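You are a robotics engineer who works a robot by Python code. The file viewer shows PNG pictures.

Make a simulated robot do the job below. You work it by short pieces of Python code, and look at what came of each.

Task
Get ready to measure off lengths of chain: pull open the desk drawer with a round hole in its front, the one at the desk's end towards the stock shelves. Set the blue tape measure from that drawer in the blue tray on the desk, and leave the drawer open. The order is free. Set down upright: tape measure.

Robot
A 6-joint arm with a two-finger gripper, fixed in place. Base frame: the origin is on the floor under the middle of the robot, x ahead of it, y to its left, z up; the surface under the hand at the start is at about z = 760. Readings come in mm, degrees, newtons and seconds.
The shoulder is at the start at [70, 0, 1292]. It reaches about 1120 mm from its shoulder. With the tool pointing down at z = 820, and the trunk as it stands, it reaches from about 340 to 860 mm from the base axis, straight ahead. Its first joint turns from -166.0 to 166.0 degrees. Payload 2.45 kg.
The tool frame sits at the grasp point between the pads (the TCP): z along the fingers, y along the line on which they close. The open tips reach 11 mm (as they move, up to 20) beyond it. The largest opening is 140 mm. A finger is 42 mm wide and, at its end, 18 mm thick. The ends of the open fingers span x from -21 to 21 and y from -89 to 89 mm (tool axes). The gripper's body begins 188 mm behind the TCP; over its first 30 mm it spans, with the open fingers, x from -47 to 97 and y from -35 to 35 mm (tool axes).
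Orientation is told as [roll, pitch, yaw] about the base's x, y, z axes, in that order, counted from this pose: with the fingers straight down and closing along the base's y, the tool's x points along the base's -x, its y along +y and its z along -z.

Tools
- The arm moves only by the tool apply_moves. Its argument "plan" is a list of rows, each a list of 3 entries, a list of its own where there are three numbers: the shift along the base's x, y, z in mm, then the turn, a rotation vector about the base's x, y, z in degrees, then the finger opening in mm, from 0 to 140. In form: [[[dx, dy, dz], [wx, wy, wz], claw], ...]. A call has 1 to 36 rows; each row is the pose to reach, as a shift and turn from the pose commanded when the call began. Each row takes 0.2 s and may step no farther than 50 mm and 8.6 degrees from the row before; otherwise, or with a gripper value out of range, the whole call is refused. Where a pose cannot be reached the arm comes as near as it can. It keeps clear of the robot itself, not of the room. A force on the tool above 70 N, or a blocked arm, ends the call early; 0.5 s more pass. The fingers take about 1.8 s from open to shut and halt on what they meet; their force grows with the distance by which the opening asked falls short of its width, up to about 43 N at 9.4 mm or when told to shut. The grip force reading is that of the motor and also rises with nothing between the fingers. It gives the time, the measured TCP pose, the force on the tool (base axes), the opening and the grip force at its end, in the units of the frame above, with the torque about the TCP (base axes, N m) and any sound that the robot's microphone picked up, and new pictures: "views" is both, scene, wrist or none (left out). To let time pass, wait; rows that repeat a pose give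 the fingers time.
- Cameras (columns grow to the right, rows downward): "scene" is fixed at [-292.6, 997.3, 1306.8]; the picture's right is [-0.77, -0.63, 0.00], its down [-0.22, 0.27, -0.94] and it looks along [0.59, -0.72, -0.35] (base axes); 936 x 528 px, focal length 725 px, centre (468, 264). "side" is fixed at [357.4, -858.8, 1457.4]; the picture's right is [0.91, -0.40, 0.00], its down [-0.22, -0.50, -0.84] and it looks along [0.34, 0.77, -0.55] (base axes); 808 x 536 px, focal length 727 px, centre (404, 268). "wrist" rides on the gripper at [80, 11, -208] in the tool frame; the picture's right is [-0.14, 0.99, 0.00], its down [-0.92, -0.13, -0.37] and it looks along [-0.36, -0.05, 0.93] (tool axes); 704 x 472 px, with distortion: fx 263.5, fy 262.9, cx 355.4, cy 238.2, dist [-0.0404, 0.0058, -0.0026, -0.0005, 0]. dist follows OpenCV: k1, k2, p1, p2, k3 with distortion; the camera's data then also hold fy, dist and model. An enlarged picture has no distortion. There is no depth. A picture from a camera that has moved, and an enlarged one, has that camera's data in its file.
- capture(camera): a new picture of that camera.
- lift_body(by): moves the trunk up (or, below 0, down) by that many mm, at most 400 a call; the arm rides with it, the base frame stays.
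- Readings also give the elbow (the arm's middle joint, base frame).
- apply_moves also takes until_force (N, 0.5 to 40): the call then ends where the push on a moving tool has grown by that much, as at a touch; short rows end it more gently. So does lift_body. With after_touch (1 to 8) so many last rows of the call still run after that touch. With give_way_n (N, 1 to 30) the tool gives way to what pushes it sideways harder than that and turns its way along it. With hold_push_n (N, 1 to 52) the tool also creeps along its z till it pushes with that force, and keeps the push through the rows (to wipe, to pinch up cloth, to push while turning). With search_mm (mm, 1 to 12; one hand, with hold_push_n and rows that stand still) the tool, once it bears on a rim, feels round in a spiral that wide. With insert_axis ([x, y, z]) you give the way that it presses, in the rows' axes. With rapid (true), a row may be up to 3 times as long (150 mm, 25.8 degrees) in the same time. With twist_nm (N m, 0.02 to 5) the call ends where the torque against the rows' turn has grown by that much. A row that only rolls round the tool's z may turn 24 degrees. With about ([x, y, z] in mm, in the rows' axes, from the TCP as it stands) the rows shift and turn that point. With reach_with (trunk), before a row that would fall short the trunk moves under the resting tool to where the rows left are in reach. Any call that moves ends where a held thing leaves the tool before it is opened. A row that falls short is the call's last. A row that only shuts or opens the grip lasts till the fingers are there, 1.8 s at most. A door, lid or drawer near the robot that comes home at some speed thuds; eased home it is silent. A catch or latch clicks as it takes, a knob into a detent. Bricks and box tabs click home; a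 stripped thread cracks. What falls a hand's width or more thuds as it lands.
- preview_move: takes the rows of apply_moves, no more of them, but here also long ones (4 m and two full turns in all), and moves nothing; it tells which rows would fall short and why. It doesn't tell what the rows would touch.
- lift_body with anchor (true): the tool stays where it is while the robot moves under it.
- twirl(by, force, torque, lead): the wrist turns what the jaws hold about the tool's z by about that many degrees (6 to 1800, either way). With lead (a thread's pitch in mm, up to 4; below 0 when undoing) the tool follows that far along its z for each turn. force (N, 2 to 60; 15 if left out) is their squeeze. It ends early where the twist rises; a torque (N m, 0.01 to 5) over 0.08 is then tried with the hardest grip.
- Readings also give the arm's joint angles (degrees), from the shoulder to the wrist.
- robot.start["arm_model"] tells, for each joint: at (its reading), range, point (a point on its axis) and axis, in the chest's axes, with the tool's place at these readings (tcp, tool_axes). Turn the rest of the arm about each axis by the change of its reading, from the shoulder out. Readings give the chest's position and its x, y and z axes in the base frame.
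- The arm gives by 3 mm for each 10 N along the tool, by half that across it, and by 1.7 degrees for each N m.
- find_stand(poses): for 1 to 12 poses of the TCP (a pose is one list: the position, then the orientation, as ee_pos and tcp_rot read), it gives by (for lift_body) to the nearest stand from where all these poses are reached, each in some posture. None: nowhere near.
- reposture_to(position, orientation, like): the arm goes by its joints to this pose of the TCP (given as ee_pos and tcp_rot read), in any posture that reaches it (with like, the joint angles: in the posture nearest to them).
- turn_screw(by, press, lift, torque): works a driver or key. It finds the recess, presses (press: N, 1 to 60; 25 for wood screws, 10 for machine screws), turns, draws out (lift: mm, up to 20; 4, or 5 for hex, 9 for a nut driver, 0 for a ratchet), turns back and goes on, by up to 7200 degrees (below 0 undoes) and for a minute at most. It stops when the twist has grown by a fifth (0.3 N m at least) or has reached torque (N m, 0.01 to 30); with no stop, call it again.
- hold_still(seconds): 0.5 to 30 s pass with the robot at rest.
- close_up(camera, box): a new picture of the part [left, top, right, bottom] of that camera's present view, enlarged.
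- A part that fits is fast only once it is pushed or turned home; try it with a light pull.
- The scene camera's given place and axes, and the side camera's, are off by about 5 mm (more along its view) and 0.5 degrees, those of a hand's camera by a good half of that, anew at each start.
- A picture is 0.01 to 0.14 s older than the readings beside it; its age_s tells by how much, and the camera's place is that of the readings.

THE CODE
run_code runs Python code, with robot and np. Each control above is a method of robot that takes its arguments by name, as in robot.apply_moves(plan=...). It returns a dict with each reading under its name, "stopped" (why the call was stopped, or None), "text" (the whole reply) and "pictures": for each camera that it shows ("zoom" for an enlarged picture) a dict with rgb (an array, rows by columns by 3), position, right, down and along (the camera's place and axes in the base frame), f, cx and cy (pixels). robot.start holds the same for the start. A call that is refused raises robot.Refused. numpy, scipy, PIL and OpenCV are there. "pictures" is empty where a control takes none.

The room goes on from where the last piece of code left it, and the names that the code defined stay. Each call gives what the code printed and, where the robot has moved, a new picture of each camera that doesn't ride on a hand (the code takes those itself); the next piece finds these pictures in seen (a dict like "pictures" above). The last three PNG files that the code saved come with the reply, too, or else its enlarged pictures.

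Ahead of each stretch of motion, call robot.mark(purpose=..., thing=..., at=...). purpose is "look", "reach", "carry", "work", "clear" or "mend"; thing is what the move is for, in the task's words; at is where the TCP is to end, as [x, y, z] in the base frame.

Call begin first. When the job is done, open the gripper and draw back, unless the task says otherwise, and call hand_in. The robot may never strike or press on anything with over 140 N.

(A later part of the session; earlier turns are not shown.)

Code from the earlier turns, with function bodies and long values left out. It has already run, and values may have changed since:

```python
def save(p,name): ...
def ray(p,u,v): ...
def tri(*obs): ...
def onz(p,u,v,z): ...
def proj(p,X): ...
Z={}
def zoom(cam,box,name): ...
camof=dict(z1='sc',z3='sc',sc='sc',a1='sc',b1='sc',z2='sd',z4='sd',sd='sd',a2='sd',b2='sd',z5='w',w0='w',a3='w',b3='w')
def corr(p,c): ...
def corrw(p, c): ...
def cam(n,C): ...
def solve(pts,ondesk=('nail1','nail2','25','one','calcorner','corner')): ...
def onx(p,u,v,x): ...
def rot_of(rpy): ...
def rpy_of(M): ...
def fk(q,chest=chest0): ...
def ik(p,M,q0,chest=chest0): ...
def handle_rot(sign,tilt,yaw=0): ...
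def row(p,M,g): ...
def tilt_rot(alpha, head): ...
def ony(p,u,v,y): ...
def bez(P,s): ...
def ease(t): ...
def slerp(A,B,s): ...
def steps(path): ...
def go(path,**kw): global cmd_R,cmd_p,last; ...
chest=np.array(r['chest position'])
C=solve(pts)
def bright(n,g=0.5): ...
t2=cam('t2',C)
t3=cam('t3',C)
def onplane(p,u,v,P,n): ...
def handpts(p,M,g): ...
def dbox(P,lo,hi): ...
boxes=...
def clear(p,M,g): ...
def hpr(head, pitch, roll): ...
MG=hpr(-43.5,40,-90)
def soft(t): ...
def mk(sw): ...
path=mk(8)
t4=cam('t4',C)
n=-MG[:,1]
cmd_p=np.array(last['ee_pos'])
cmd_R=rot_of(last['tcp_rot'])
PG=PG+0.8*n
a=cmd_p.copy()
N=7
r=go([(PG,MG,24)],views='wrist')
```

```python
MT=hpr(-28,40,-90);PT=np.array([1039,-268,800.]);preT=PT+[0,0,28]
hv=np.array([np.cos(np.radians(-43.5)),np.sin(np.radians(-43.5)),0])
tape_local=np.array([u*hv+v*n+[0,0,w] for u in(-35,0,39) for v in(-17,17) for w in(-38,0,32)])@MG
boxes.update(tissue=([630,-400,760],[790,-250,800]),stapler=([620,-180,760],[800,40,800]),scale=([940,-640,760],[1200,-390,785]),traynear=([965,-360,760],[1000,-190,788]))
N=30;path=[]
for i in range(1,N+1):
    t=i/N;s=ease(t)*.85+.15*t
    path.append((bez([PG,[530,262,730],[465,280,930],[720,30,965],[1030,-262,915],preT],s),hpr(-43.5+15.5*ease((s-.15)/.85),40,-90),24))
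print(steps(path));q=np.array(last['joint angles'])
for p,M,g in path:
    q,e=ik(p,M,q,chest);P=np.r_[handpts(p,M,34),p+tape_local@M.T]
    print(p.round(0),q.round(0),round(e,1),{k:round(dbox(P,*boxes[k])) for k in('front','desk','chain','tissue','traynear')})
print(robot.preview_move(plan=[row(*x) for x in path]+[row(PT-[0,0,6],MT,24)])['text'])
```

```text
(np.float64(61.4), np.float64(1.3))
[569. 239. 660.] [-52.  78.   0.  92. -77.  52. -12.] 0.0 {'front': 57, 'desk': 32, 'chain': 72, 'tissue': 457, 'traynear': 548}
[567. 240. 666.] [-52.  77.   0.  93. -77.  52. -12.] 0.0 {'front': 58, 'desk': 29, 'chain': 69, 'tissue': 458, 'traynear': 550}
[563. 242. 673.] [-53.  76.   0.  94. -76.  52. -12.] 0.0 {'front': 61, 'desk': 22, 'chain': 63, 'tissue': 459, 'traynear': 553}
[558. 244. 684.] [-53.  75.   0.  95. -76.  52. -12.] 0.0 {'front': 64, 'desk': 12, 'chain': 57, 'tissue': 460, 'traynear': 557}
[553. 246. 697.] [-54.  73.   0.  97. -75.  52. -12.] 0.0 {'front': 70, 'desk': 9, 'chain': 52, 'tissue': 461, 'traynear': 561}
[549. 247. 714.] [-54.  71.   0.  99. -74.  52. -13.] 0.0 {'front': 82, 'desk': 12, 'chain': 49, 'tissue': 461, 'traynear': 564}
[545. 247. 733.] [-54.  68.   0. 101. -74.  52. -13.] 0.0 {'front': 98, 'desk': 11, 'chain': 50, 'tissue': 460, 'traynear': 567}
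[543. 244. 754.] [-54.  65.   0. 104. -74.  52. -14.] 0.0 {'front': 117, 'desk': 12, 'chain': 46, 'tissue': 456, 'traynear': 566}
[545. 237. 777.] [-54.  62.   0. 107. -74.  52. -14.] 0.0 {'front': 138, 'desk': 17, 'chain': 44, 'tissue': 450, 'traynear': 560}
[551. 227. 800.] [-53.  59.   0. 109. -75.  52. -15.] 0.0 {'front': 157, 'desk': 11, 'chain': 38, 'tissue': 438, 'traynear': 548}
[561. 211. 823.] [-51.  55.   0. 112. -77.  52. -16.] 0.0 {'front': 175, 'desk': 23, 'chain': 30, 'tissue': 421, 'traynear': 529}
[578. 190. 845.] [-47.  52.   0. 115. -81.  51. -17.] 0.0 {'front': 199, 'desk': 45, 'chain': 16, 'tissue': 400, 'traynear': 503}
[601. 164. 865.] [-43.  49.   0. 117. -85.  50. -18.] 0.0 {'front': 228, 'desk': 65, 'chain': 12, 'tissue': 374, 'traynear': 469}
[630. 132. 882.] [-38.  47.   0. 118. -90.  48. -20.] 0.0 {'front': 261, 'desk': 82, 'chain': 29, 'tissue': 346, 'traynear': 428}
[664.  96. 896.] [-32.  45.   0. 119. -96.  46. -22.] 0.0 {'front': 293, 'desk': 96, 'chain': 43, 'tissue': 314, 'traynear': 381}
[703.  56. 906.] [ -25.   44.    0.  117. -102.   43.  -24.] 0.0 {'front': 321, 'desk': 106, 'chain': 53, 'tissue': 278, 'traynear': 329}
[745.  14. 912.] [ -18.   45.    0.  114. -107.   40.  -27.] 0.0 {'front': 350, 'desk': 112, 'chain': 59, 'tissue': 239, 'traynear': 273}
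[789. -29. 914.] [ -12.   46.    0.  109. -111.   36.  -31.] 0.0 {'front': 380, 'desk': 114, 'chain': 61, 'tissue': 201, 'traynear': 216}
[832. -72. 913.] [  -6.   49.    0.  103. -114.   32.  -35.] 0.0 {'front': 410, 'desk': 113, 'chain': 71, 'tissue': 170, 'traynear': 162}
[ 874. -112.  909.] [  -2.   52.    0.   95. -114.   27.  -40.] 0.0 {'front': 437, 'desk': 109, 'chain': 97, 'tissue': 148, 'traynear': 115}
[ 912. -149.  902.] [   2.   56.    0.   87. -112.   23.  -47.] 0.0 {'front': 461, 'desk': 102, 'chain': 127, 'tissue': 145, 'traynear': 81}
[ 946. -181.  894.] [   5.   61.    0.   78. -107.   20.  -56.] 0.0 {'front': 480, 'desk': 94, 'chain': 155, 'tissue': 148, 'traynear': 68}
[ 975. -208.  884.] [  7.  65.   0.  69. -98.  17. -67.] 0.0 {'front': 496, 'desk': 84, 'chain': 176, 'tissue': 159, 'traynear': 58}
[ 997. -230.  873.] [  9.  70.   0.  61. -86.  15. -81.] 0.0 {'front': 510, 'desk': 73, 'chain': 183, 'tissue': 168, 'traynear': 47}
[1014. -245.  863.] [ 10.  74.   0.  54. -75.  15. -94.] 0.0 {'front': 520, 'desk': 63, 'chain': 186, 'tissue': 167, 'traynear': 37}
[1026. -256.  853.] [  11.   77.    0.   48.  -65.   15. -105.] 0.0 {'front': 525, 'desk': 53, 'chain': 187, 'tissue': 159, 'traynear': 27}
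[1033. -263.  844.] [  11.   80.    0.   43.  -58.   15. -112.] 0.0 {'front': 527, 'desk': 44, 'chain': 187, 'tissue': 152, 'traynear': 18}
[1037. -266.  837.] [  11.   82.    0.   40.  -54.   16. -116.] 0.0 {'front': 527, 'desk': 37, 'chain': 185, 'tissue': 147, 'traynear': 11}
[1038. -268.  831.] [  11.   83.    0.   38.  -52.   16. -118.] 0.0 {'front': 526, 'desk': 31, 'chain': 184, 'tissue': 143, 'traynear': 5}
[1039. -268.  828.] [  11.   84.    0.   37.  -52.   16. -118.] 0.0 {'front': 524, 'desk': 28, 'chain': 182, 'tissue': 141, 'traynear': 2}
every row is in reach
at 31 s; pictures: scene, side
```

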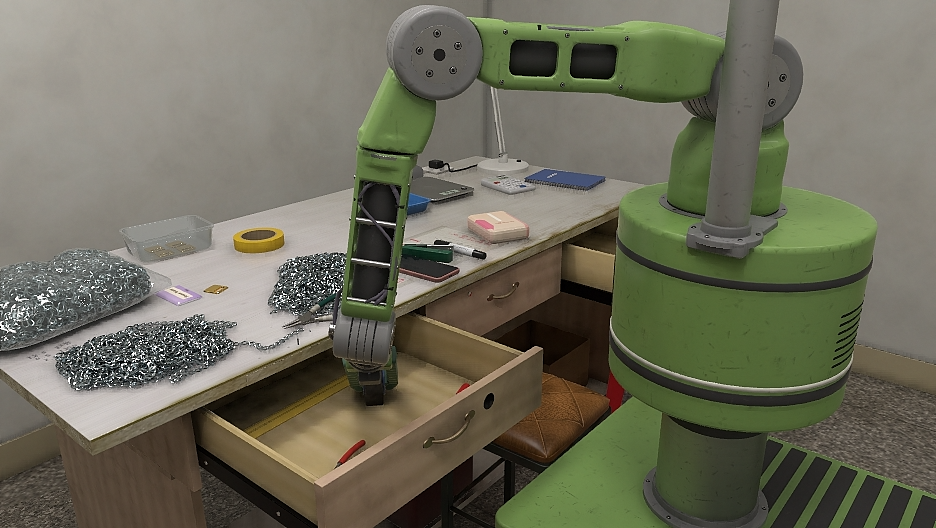

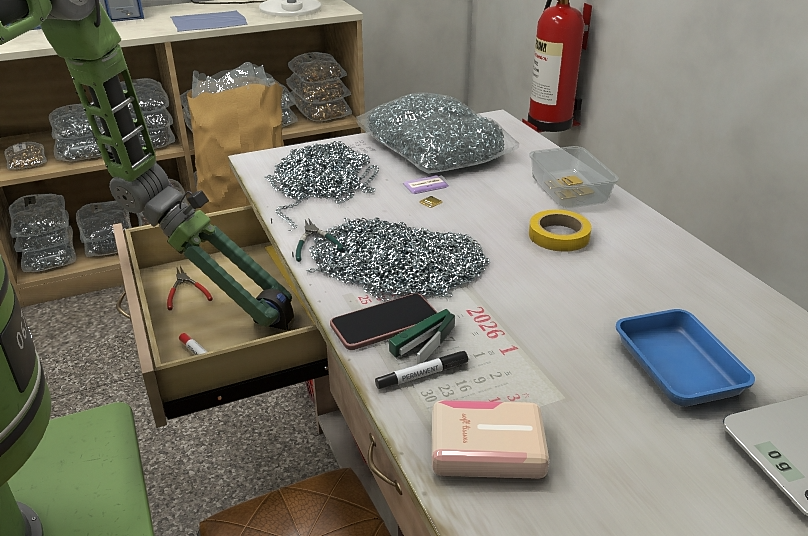

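```python
CP=[PG,[505,275,705],[425,290,960],[720,30,980],[1030,-262,915],preT]
ss=np.linspace(0,1,500);PP=np.array([bez(CP,s) for s in ss]);L=np.r_[0,np.cumsum(np.linalg.norm(np.diff(PP,axis=0),axis=1))]
N=32;t=(np.arange(N)+.5)/N;v=np.minimum(1,np.minimum(.08+t/.28,.05+(1-t)/.38));u=np.cumsum(v)/v.sum()
path=[(bez(CP,s),hpr(-43.5+15.5*ease((s-.15)/.85),40,-90),24) for s in np.interp(u*L[-1],L,ss)]
print(steps(path))
cl={k:min(dbox(np.r_[handpts(p,M,34),p+tape_local@M.T],*boxes[k]) for p,M,g in path) for k in('front','desk','chain','tissue','wl')};print(cl)
pv=robot.preview_move(plan=[row(*x) for x in path])['text'];print(pv)
assert min(cl.values())>18 and 'every row' in pv and steps(path)[0]<49
robot.mark(purpose='carry',thing='blue tape measure',at=PT.tolist())
r=go(path,views='wrist')
zoom('wrist',[255,125,455,305],'p1');zoom('side',[590,270,770,415],'p2');zoom('scene',[340,160,460,230],'p3');camof.update(p1='w',p2='sd',p3='sc')
```

```text
(np.float64(41.3), np.float64(1.0))
{'front': np.float64(54.835301529965584), 'desk': np.float64(19.600378391785743), 'chain': np.float64(25.784180170224367), 'tissue': np.float64(140.5484861526314), 'wl': np.float64(119.67189511192707)}
every row is in reach
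time: 37.5
ee_pos: [1038.5, -269.7, 827.1]
tcp_rot: [-0.1, 49.9, 151.8]
force: [0.2, 0.5, -2.3]
moment: [0.0, -0.01, 0.02]
gripper_width: 32.0
finger_force: 26.2
joint angles: [11.6, 83.7, 0.0, 37.6, -51.9, 15.8, -118.4]
elbow: [480.7, -84.8, 1198.3]
joints allow a turn about the tool's z of: [290.0, -50.0]
trunk travel left (down, up): [-2.0, 228.0]
chest position: [40.7, -0.1, 1191.8]
chest axes: [[1.0, 0.0, -0.0002], [0.0, 1.0, 0.0], [0.0002, 0.0, 1.0]]
at 37 s; pictures: scene, side, p1.png, p2.png, p3.png
```

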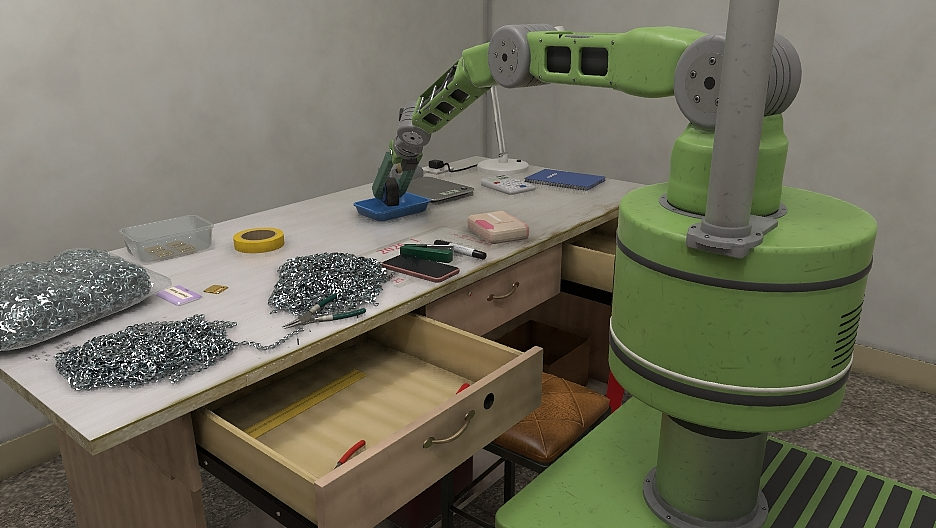

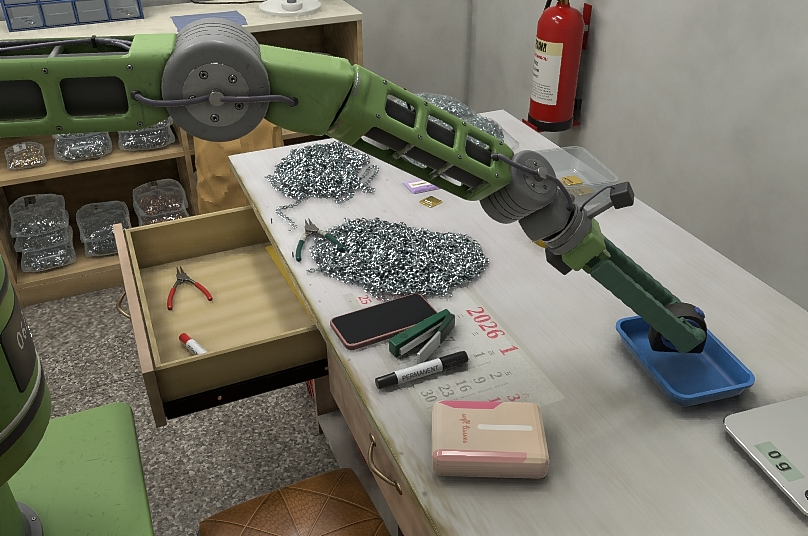

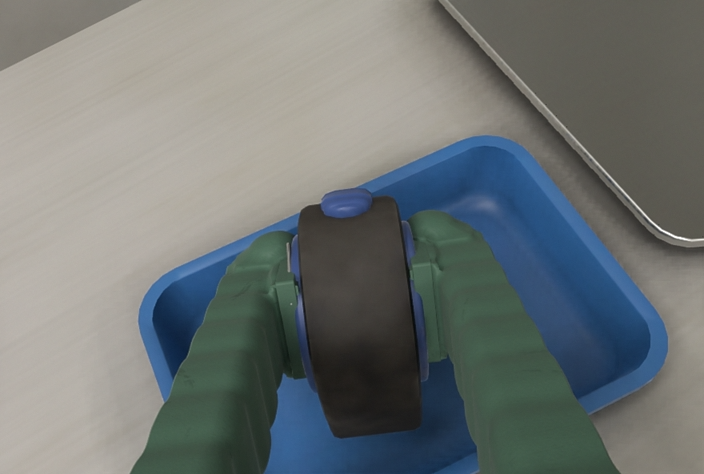

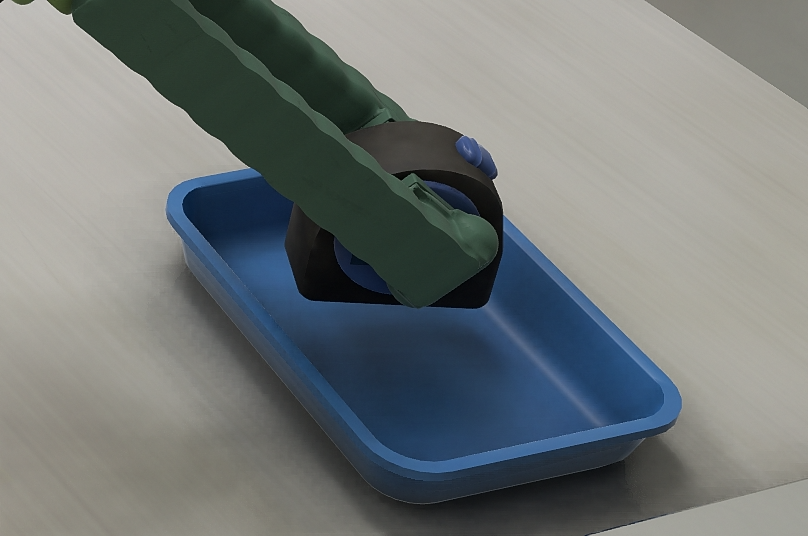

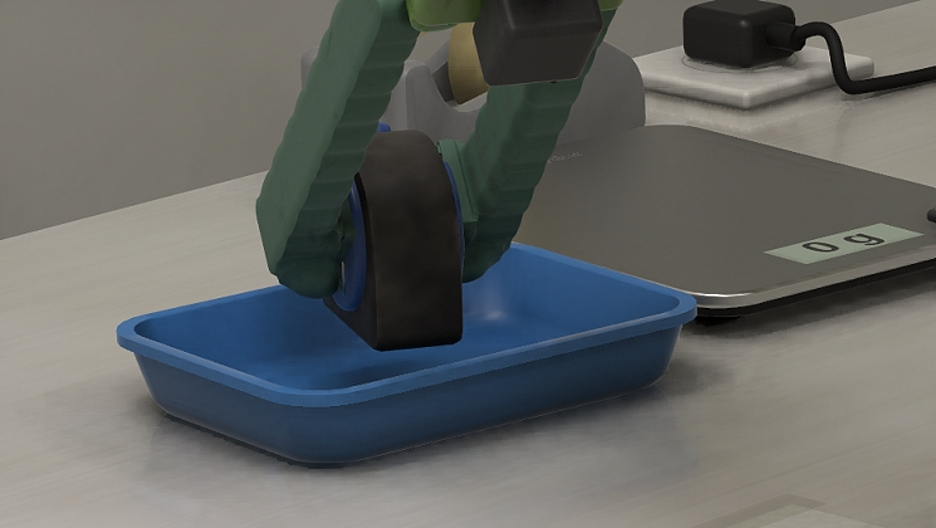

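```python
p1=cam('p1',C);p2=cam('p2',C);p3=cam('p3',C)
A=tri((p2,303,299),(p3,459,342),(p1,419,428));print(A)
zb=A[0][2]
ax=np.array([np.cos(np.radians(-8.2)),np.sin(np.radians(-8.2)),0]);TC=np.array([1040.5,-281,786])
for nm,P in dict(rr=A[0],rl=onz(p1,336,436,zb),fr=onz(p2,487,307,zb),rimfar=onz(p1,440,147,786),rimfar2=onz(p1,200,259,786),rimnear=onz(p1,620,398,786),rimnear_sd=onz(p2,250,325,786),rimfar_sd=onz(p2,600,311,786)).items():print(nm,P,((P-TC)@ax).round(1))
```

```text
(array([1000.8, -266.6,  787.7]), [1.6, 0.7, 1.9])
rr [1000.8 -266.6  787.7] -41.3
rl [1017.4 -241.7  787.7] -28.5
fr [1060.1 -297.8  787.7] 21.8
rimfar [1100.7 -350.1  786. ] 69.4
rimfar2 [1115.2 -236.   786. ] 67.5
rimnear [ 971.2 -331.4  786. ] -61.4
rimnear_sd [ 972.7 -268.4  786. ] -68.9
rimfar_sd [1099.5 -315.6  786. ] 63.3
at 37 s; pictures: none, as the robot has not moved
```

```python
PT=np.array([1043,-268.5,799.])
robot.mark(purpose='carry',thing='blue tape measure',at=PT.tolist())
a=cmd_p.copy()
path=[(np.r_[a[:2]+(PT-a)[:2]*min(1,(i+1)/3),z],MT,24) for i,z in enumerate([823.5,819,814.5,810,807,804.5,802.5,801,799.5,798,796.5,795,793.5])]
pv=robot.preview_move(plan=[row(*x) for x in path])['text'];print(pv);assert 'every row' in pv
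r=go(path,until_force=3,views='wrist')
zoom('wrist',[255,125,455,305],'p4');zoom('side',[590,270,770,415],'p5');zoom('scene',[340,160,460,230],'p6');
```

```text
every row is in reach
time: 40.0
ee_pos: [1041.0, -269.7, 802.5]
tcp_rot: [0.0, 49.9, 151.9]
force: [1.3, -0.6, 0.5]
moment: [-0.01, -0.01, 0.05]
gripper_width: 32.0
finger_force: 26.1
joint angles: [11.6, 88.7, 0.0, 30.7, -47.4, 17.0, -123.1]
elbow: [475.5, -82.2, 1160.3]
joints allow a turn about the tool's z of: [290.0, -50.0]
trunk travel left (down, up): [-2.0, 228.0]
chest position: [40.4, -0.1, 1191.8]
chest axes: [[1.0, 0.0, 0.0], [0.0, 1.0, 0.0], [0.0, 0.0, 1.0]]
stopped in row 10: the force on the tool changed by as much as was asked; the commanded pose now lies on the row's line, as far along as the tool got
at 40 s; pictures: scene, side, p4.png, p5.png, p6.png
```

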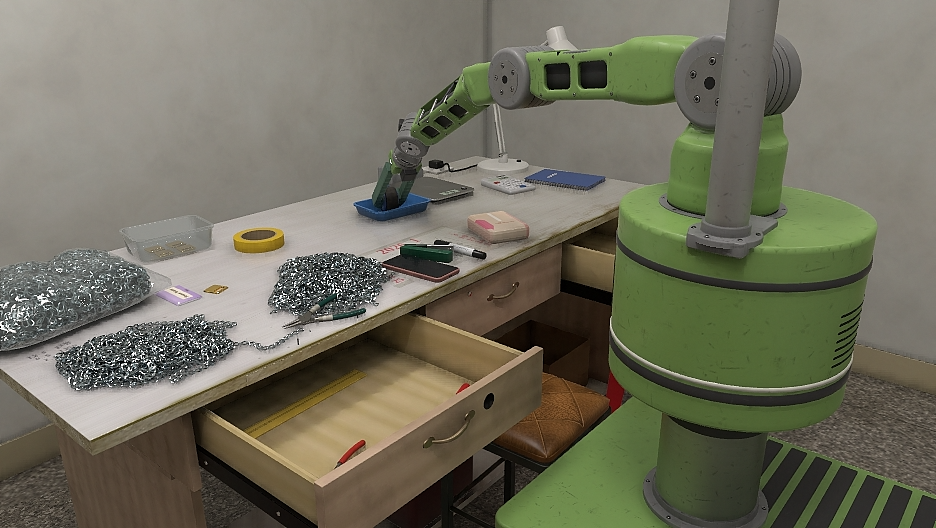

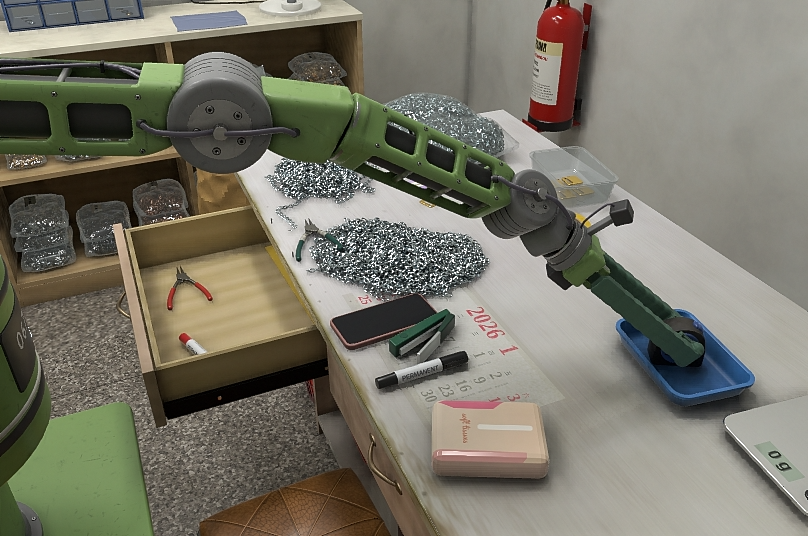

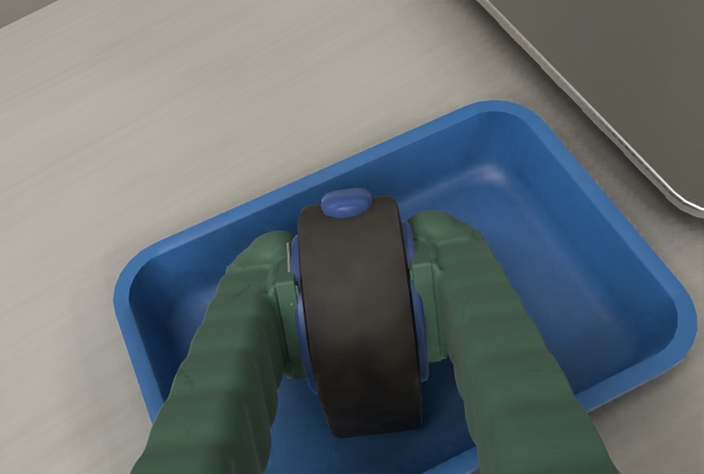

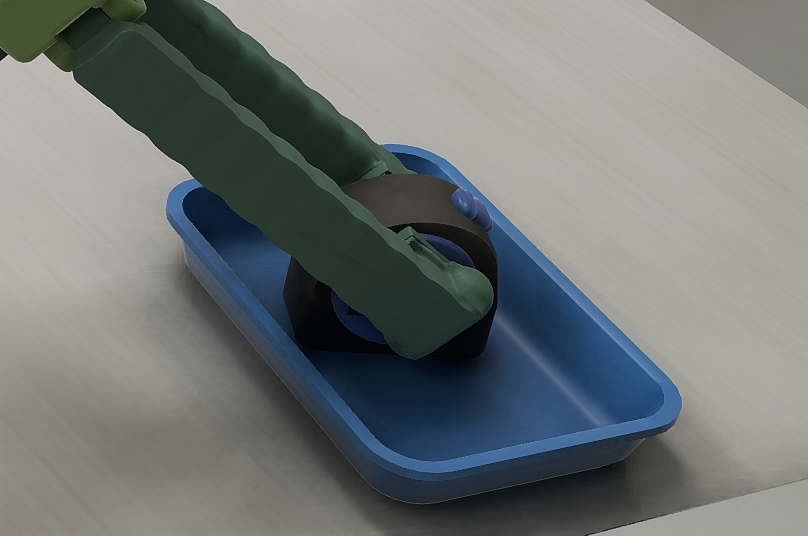

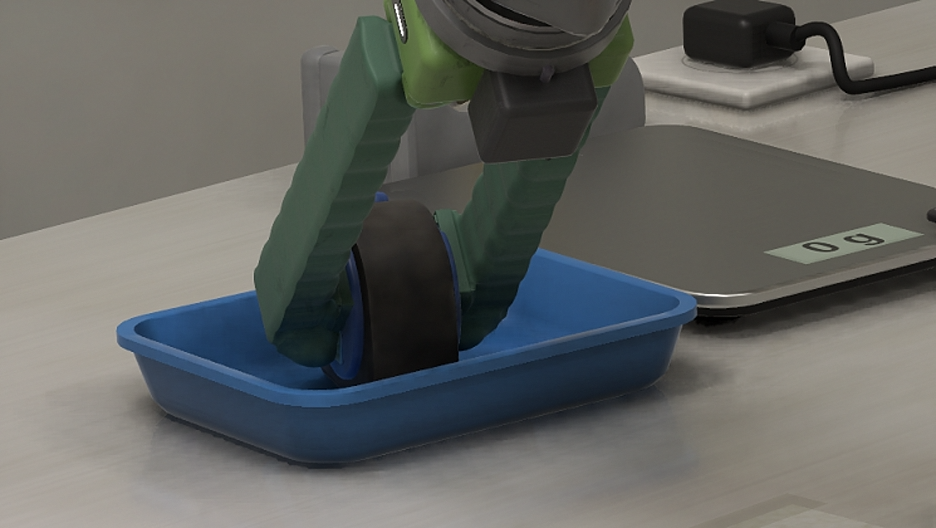

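```python
end=cmd_p-150*MT[:,2]+[0,0,40]
robot.mark(purpose='clear',thing='blue tape measure',at=end.round(0).tolist())
r=go([(cmd_p,cmd_R,60)])
assert r['gripper_width']>55
a=cmd_p.copy();N=9;Mh=cmd_R.copy()
path=[(a+(end-a)*ease(i/N),Mh,60) for i in range(1,N+1)]
pv=robot.preview_move(plan=[row(*x) for x in path])['text'];assert 'every row' in pv,pv
r=go(path,views='wrist')
zoom('wrist',[255,110,455,290],'f1');zoom('side',[590,270,770,415],'f2');zoom('scene',[340,160,460,230],'f3');
```

```text
time: 41.0
ee_pos: [1041.0, -269.7, 802.5]
tcp_rot: [0.0, 49.9, 151.9]
force: [1.1, 1.5, 0.0]
mean force: [-0.15, 0.23, 0.1]
moment: [0.02, 0.0, -0.01]
gripper_width: 60.0
finger_force: 0.2
joint angles: [11.6, 88.7, 0.0, 30.7, -47.4, 17.0, -123.2]
elbow: [475.5, -82.2, 1160.3]
joints allow a turn about the tool's z of: [290.0, -50.0]
trunk travel left (down, up): [-2.0, 228.0]
chest position: [40.4, -0.1, 1191.8]
chest axes: [[1.0, 0.0, 0.0], [0.0, 1.0, 0.0], [0.0, 0.0, 1.0]]
time: 43.2
ee_pos: [939.0, -216.3, 938.5]
tcp_rot: [-0.1, 50.1, 152.0]
force: [-0.4, 0.0, -1.0]
moment: [0.0, -0.01, -0.01]
gripper_width: 60.0
finger_force: 0.0
joint angles: [8.9, 55.7, 0.0, 80.7, -108.3, 15.3, -58.5]
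elbow: [434.0, -55.6, 1394.3]
joints allow a turn about the tool's z of: [230.0, -110.0]
trunk travel left (down, up): [-2.0, 228.0]
chest position: [40.4, -0.1, 1191.8]
chest axes: [[1.0, 0.0, 0.0], [0.0, 1.0, 0.0], [0.0, 0.0, 1.0]]
at 43 s; pictures: scene, side, f1.png, f2.png, f3.png
```

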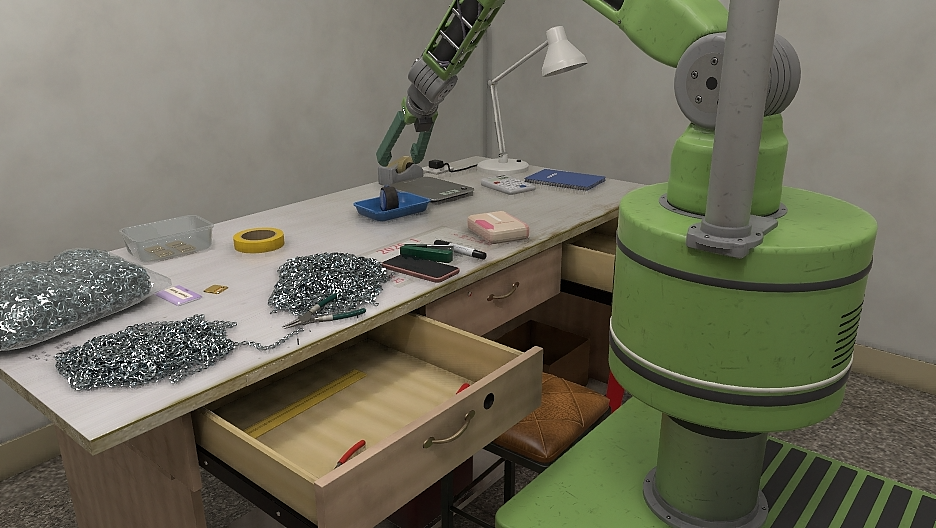

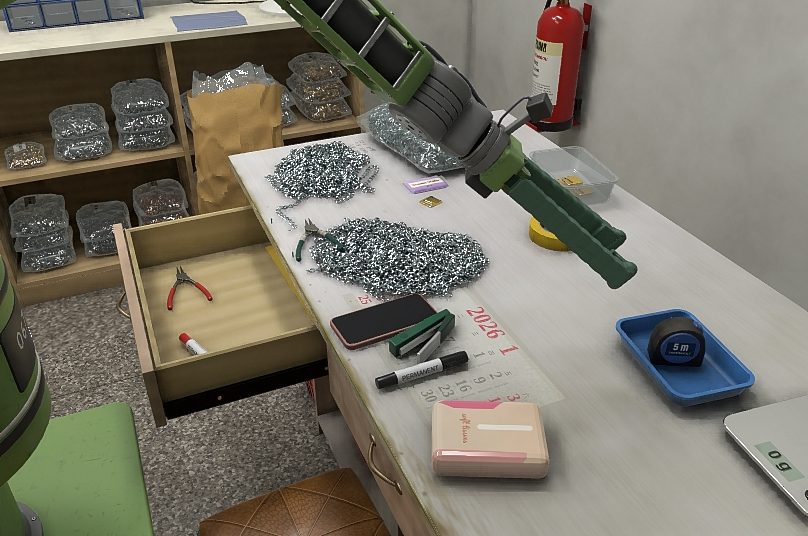

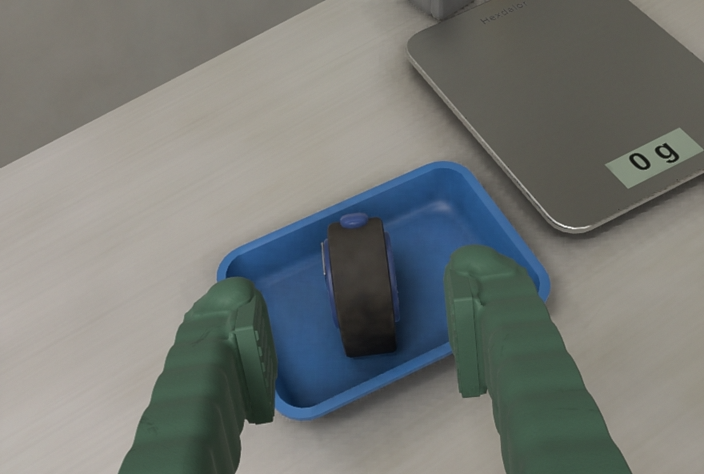

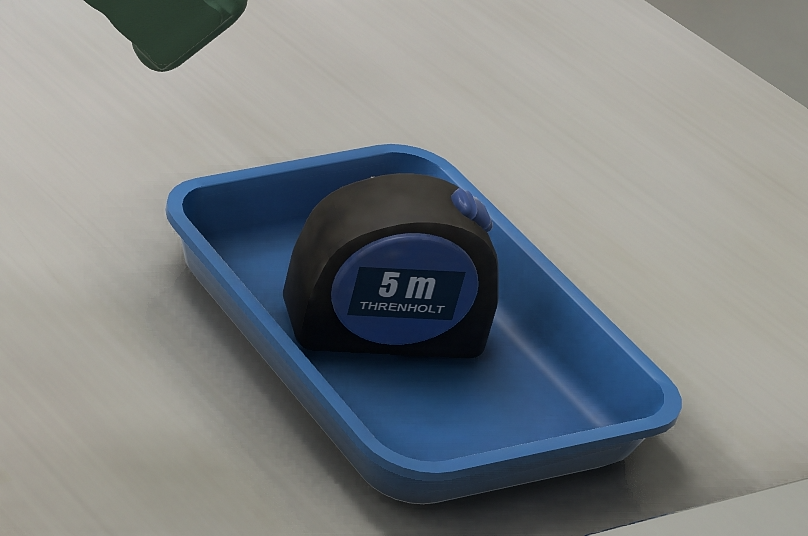

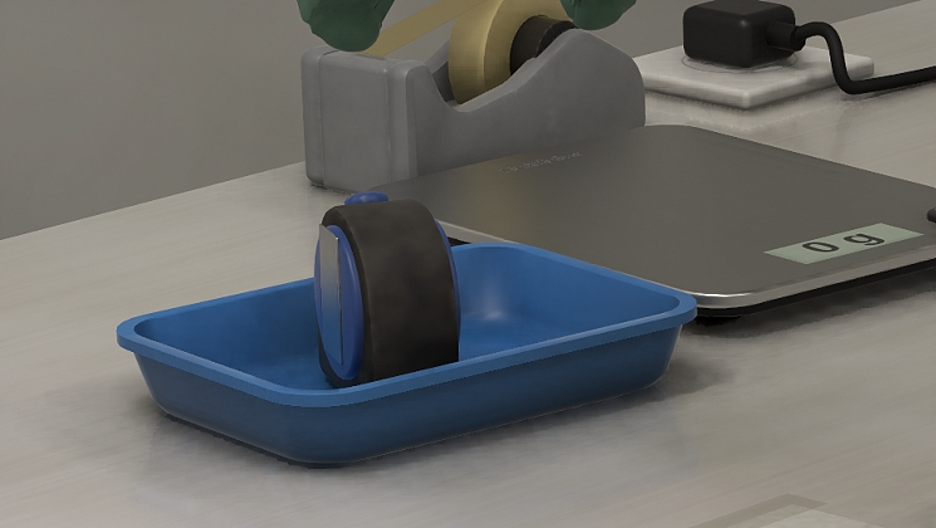

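Request:
hand_in()

```text
Handed in.
```

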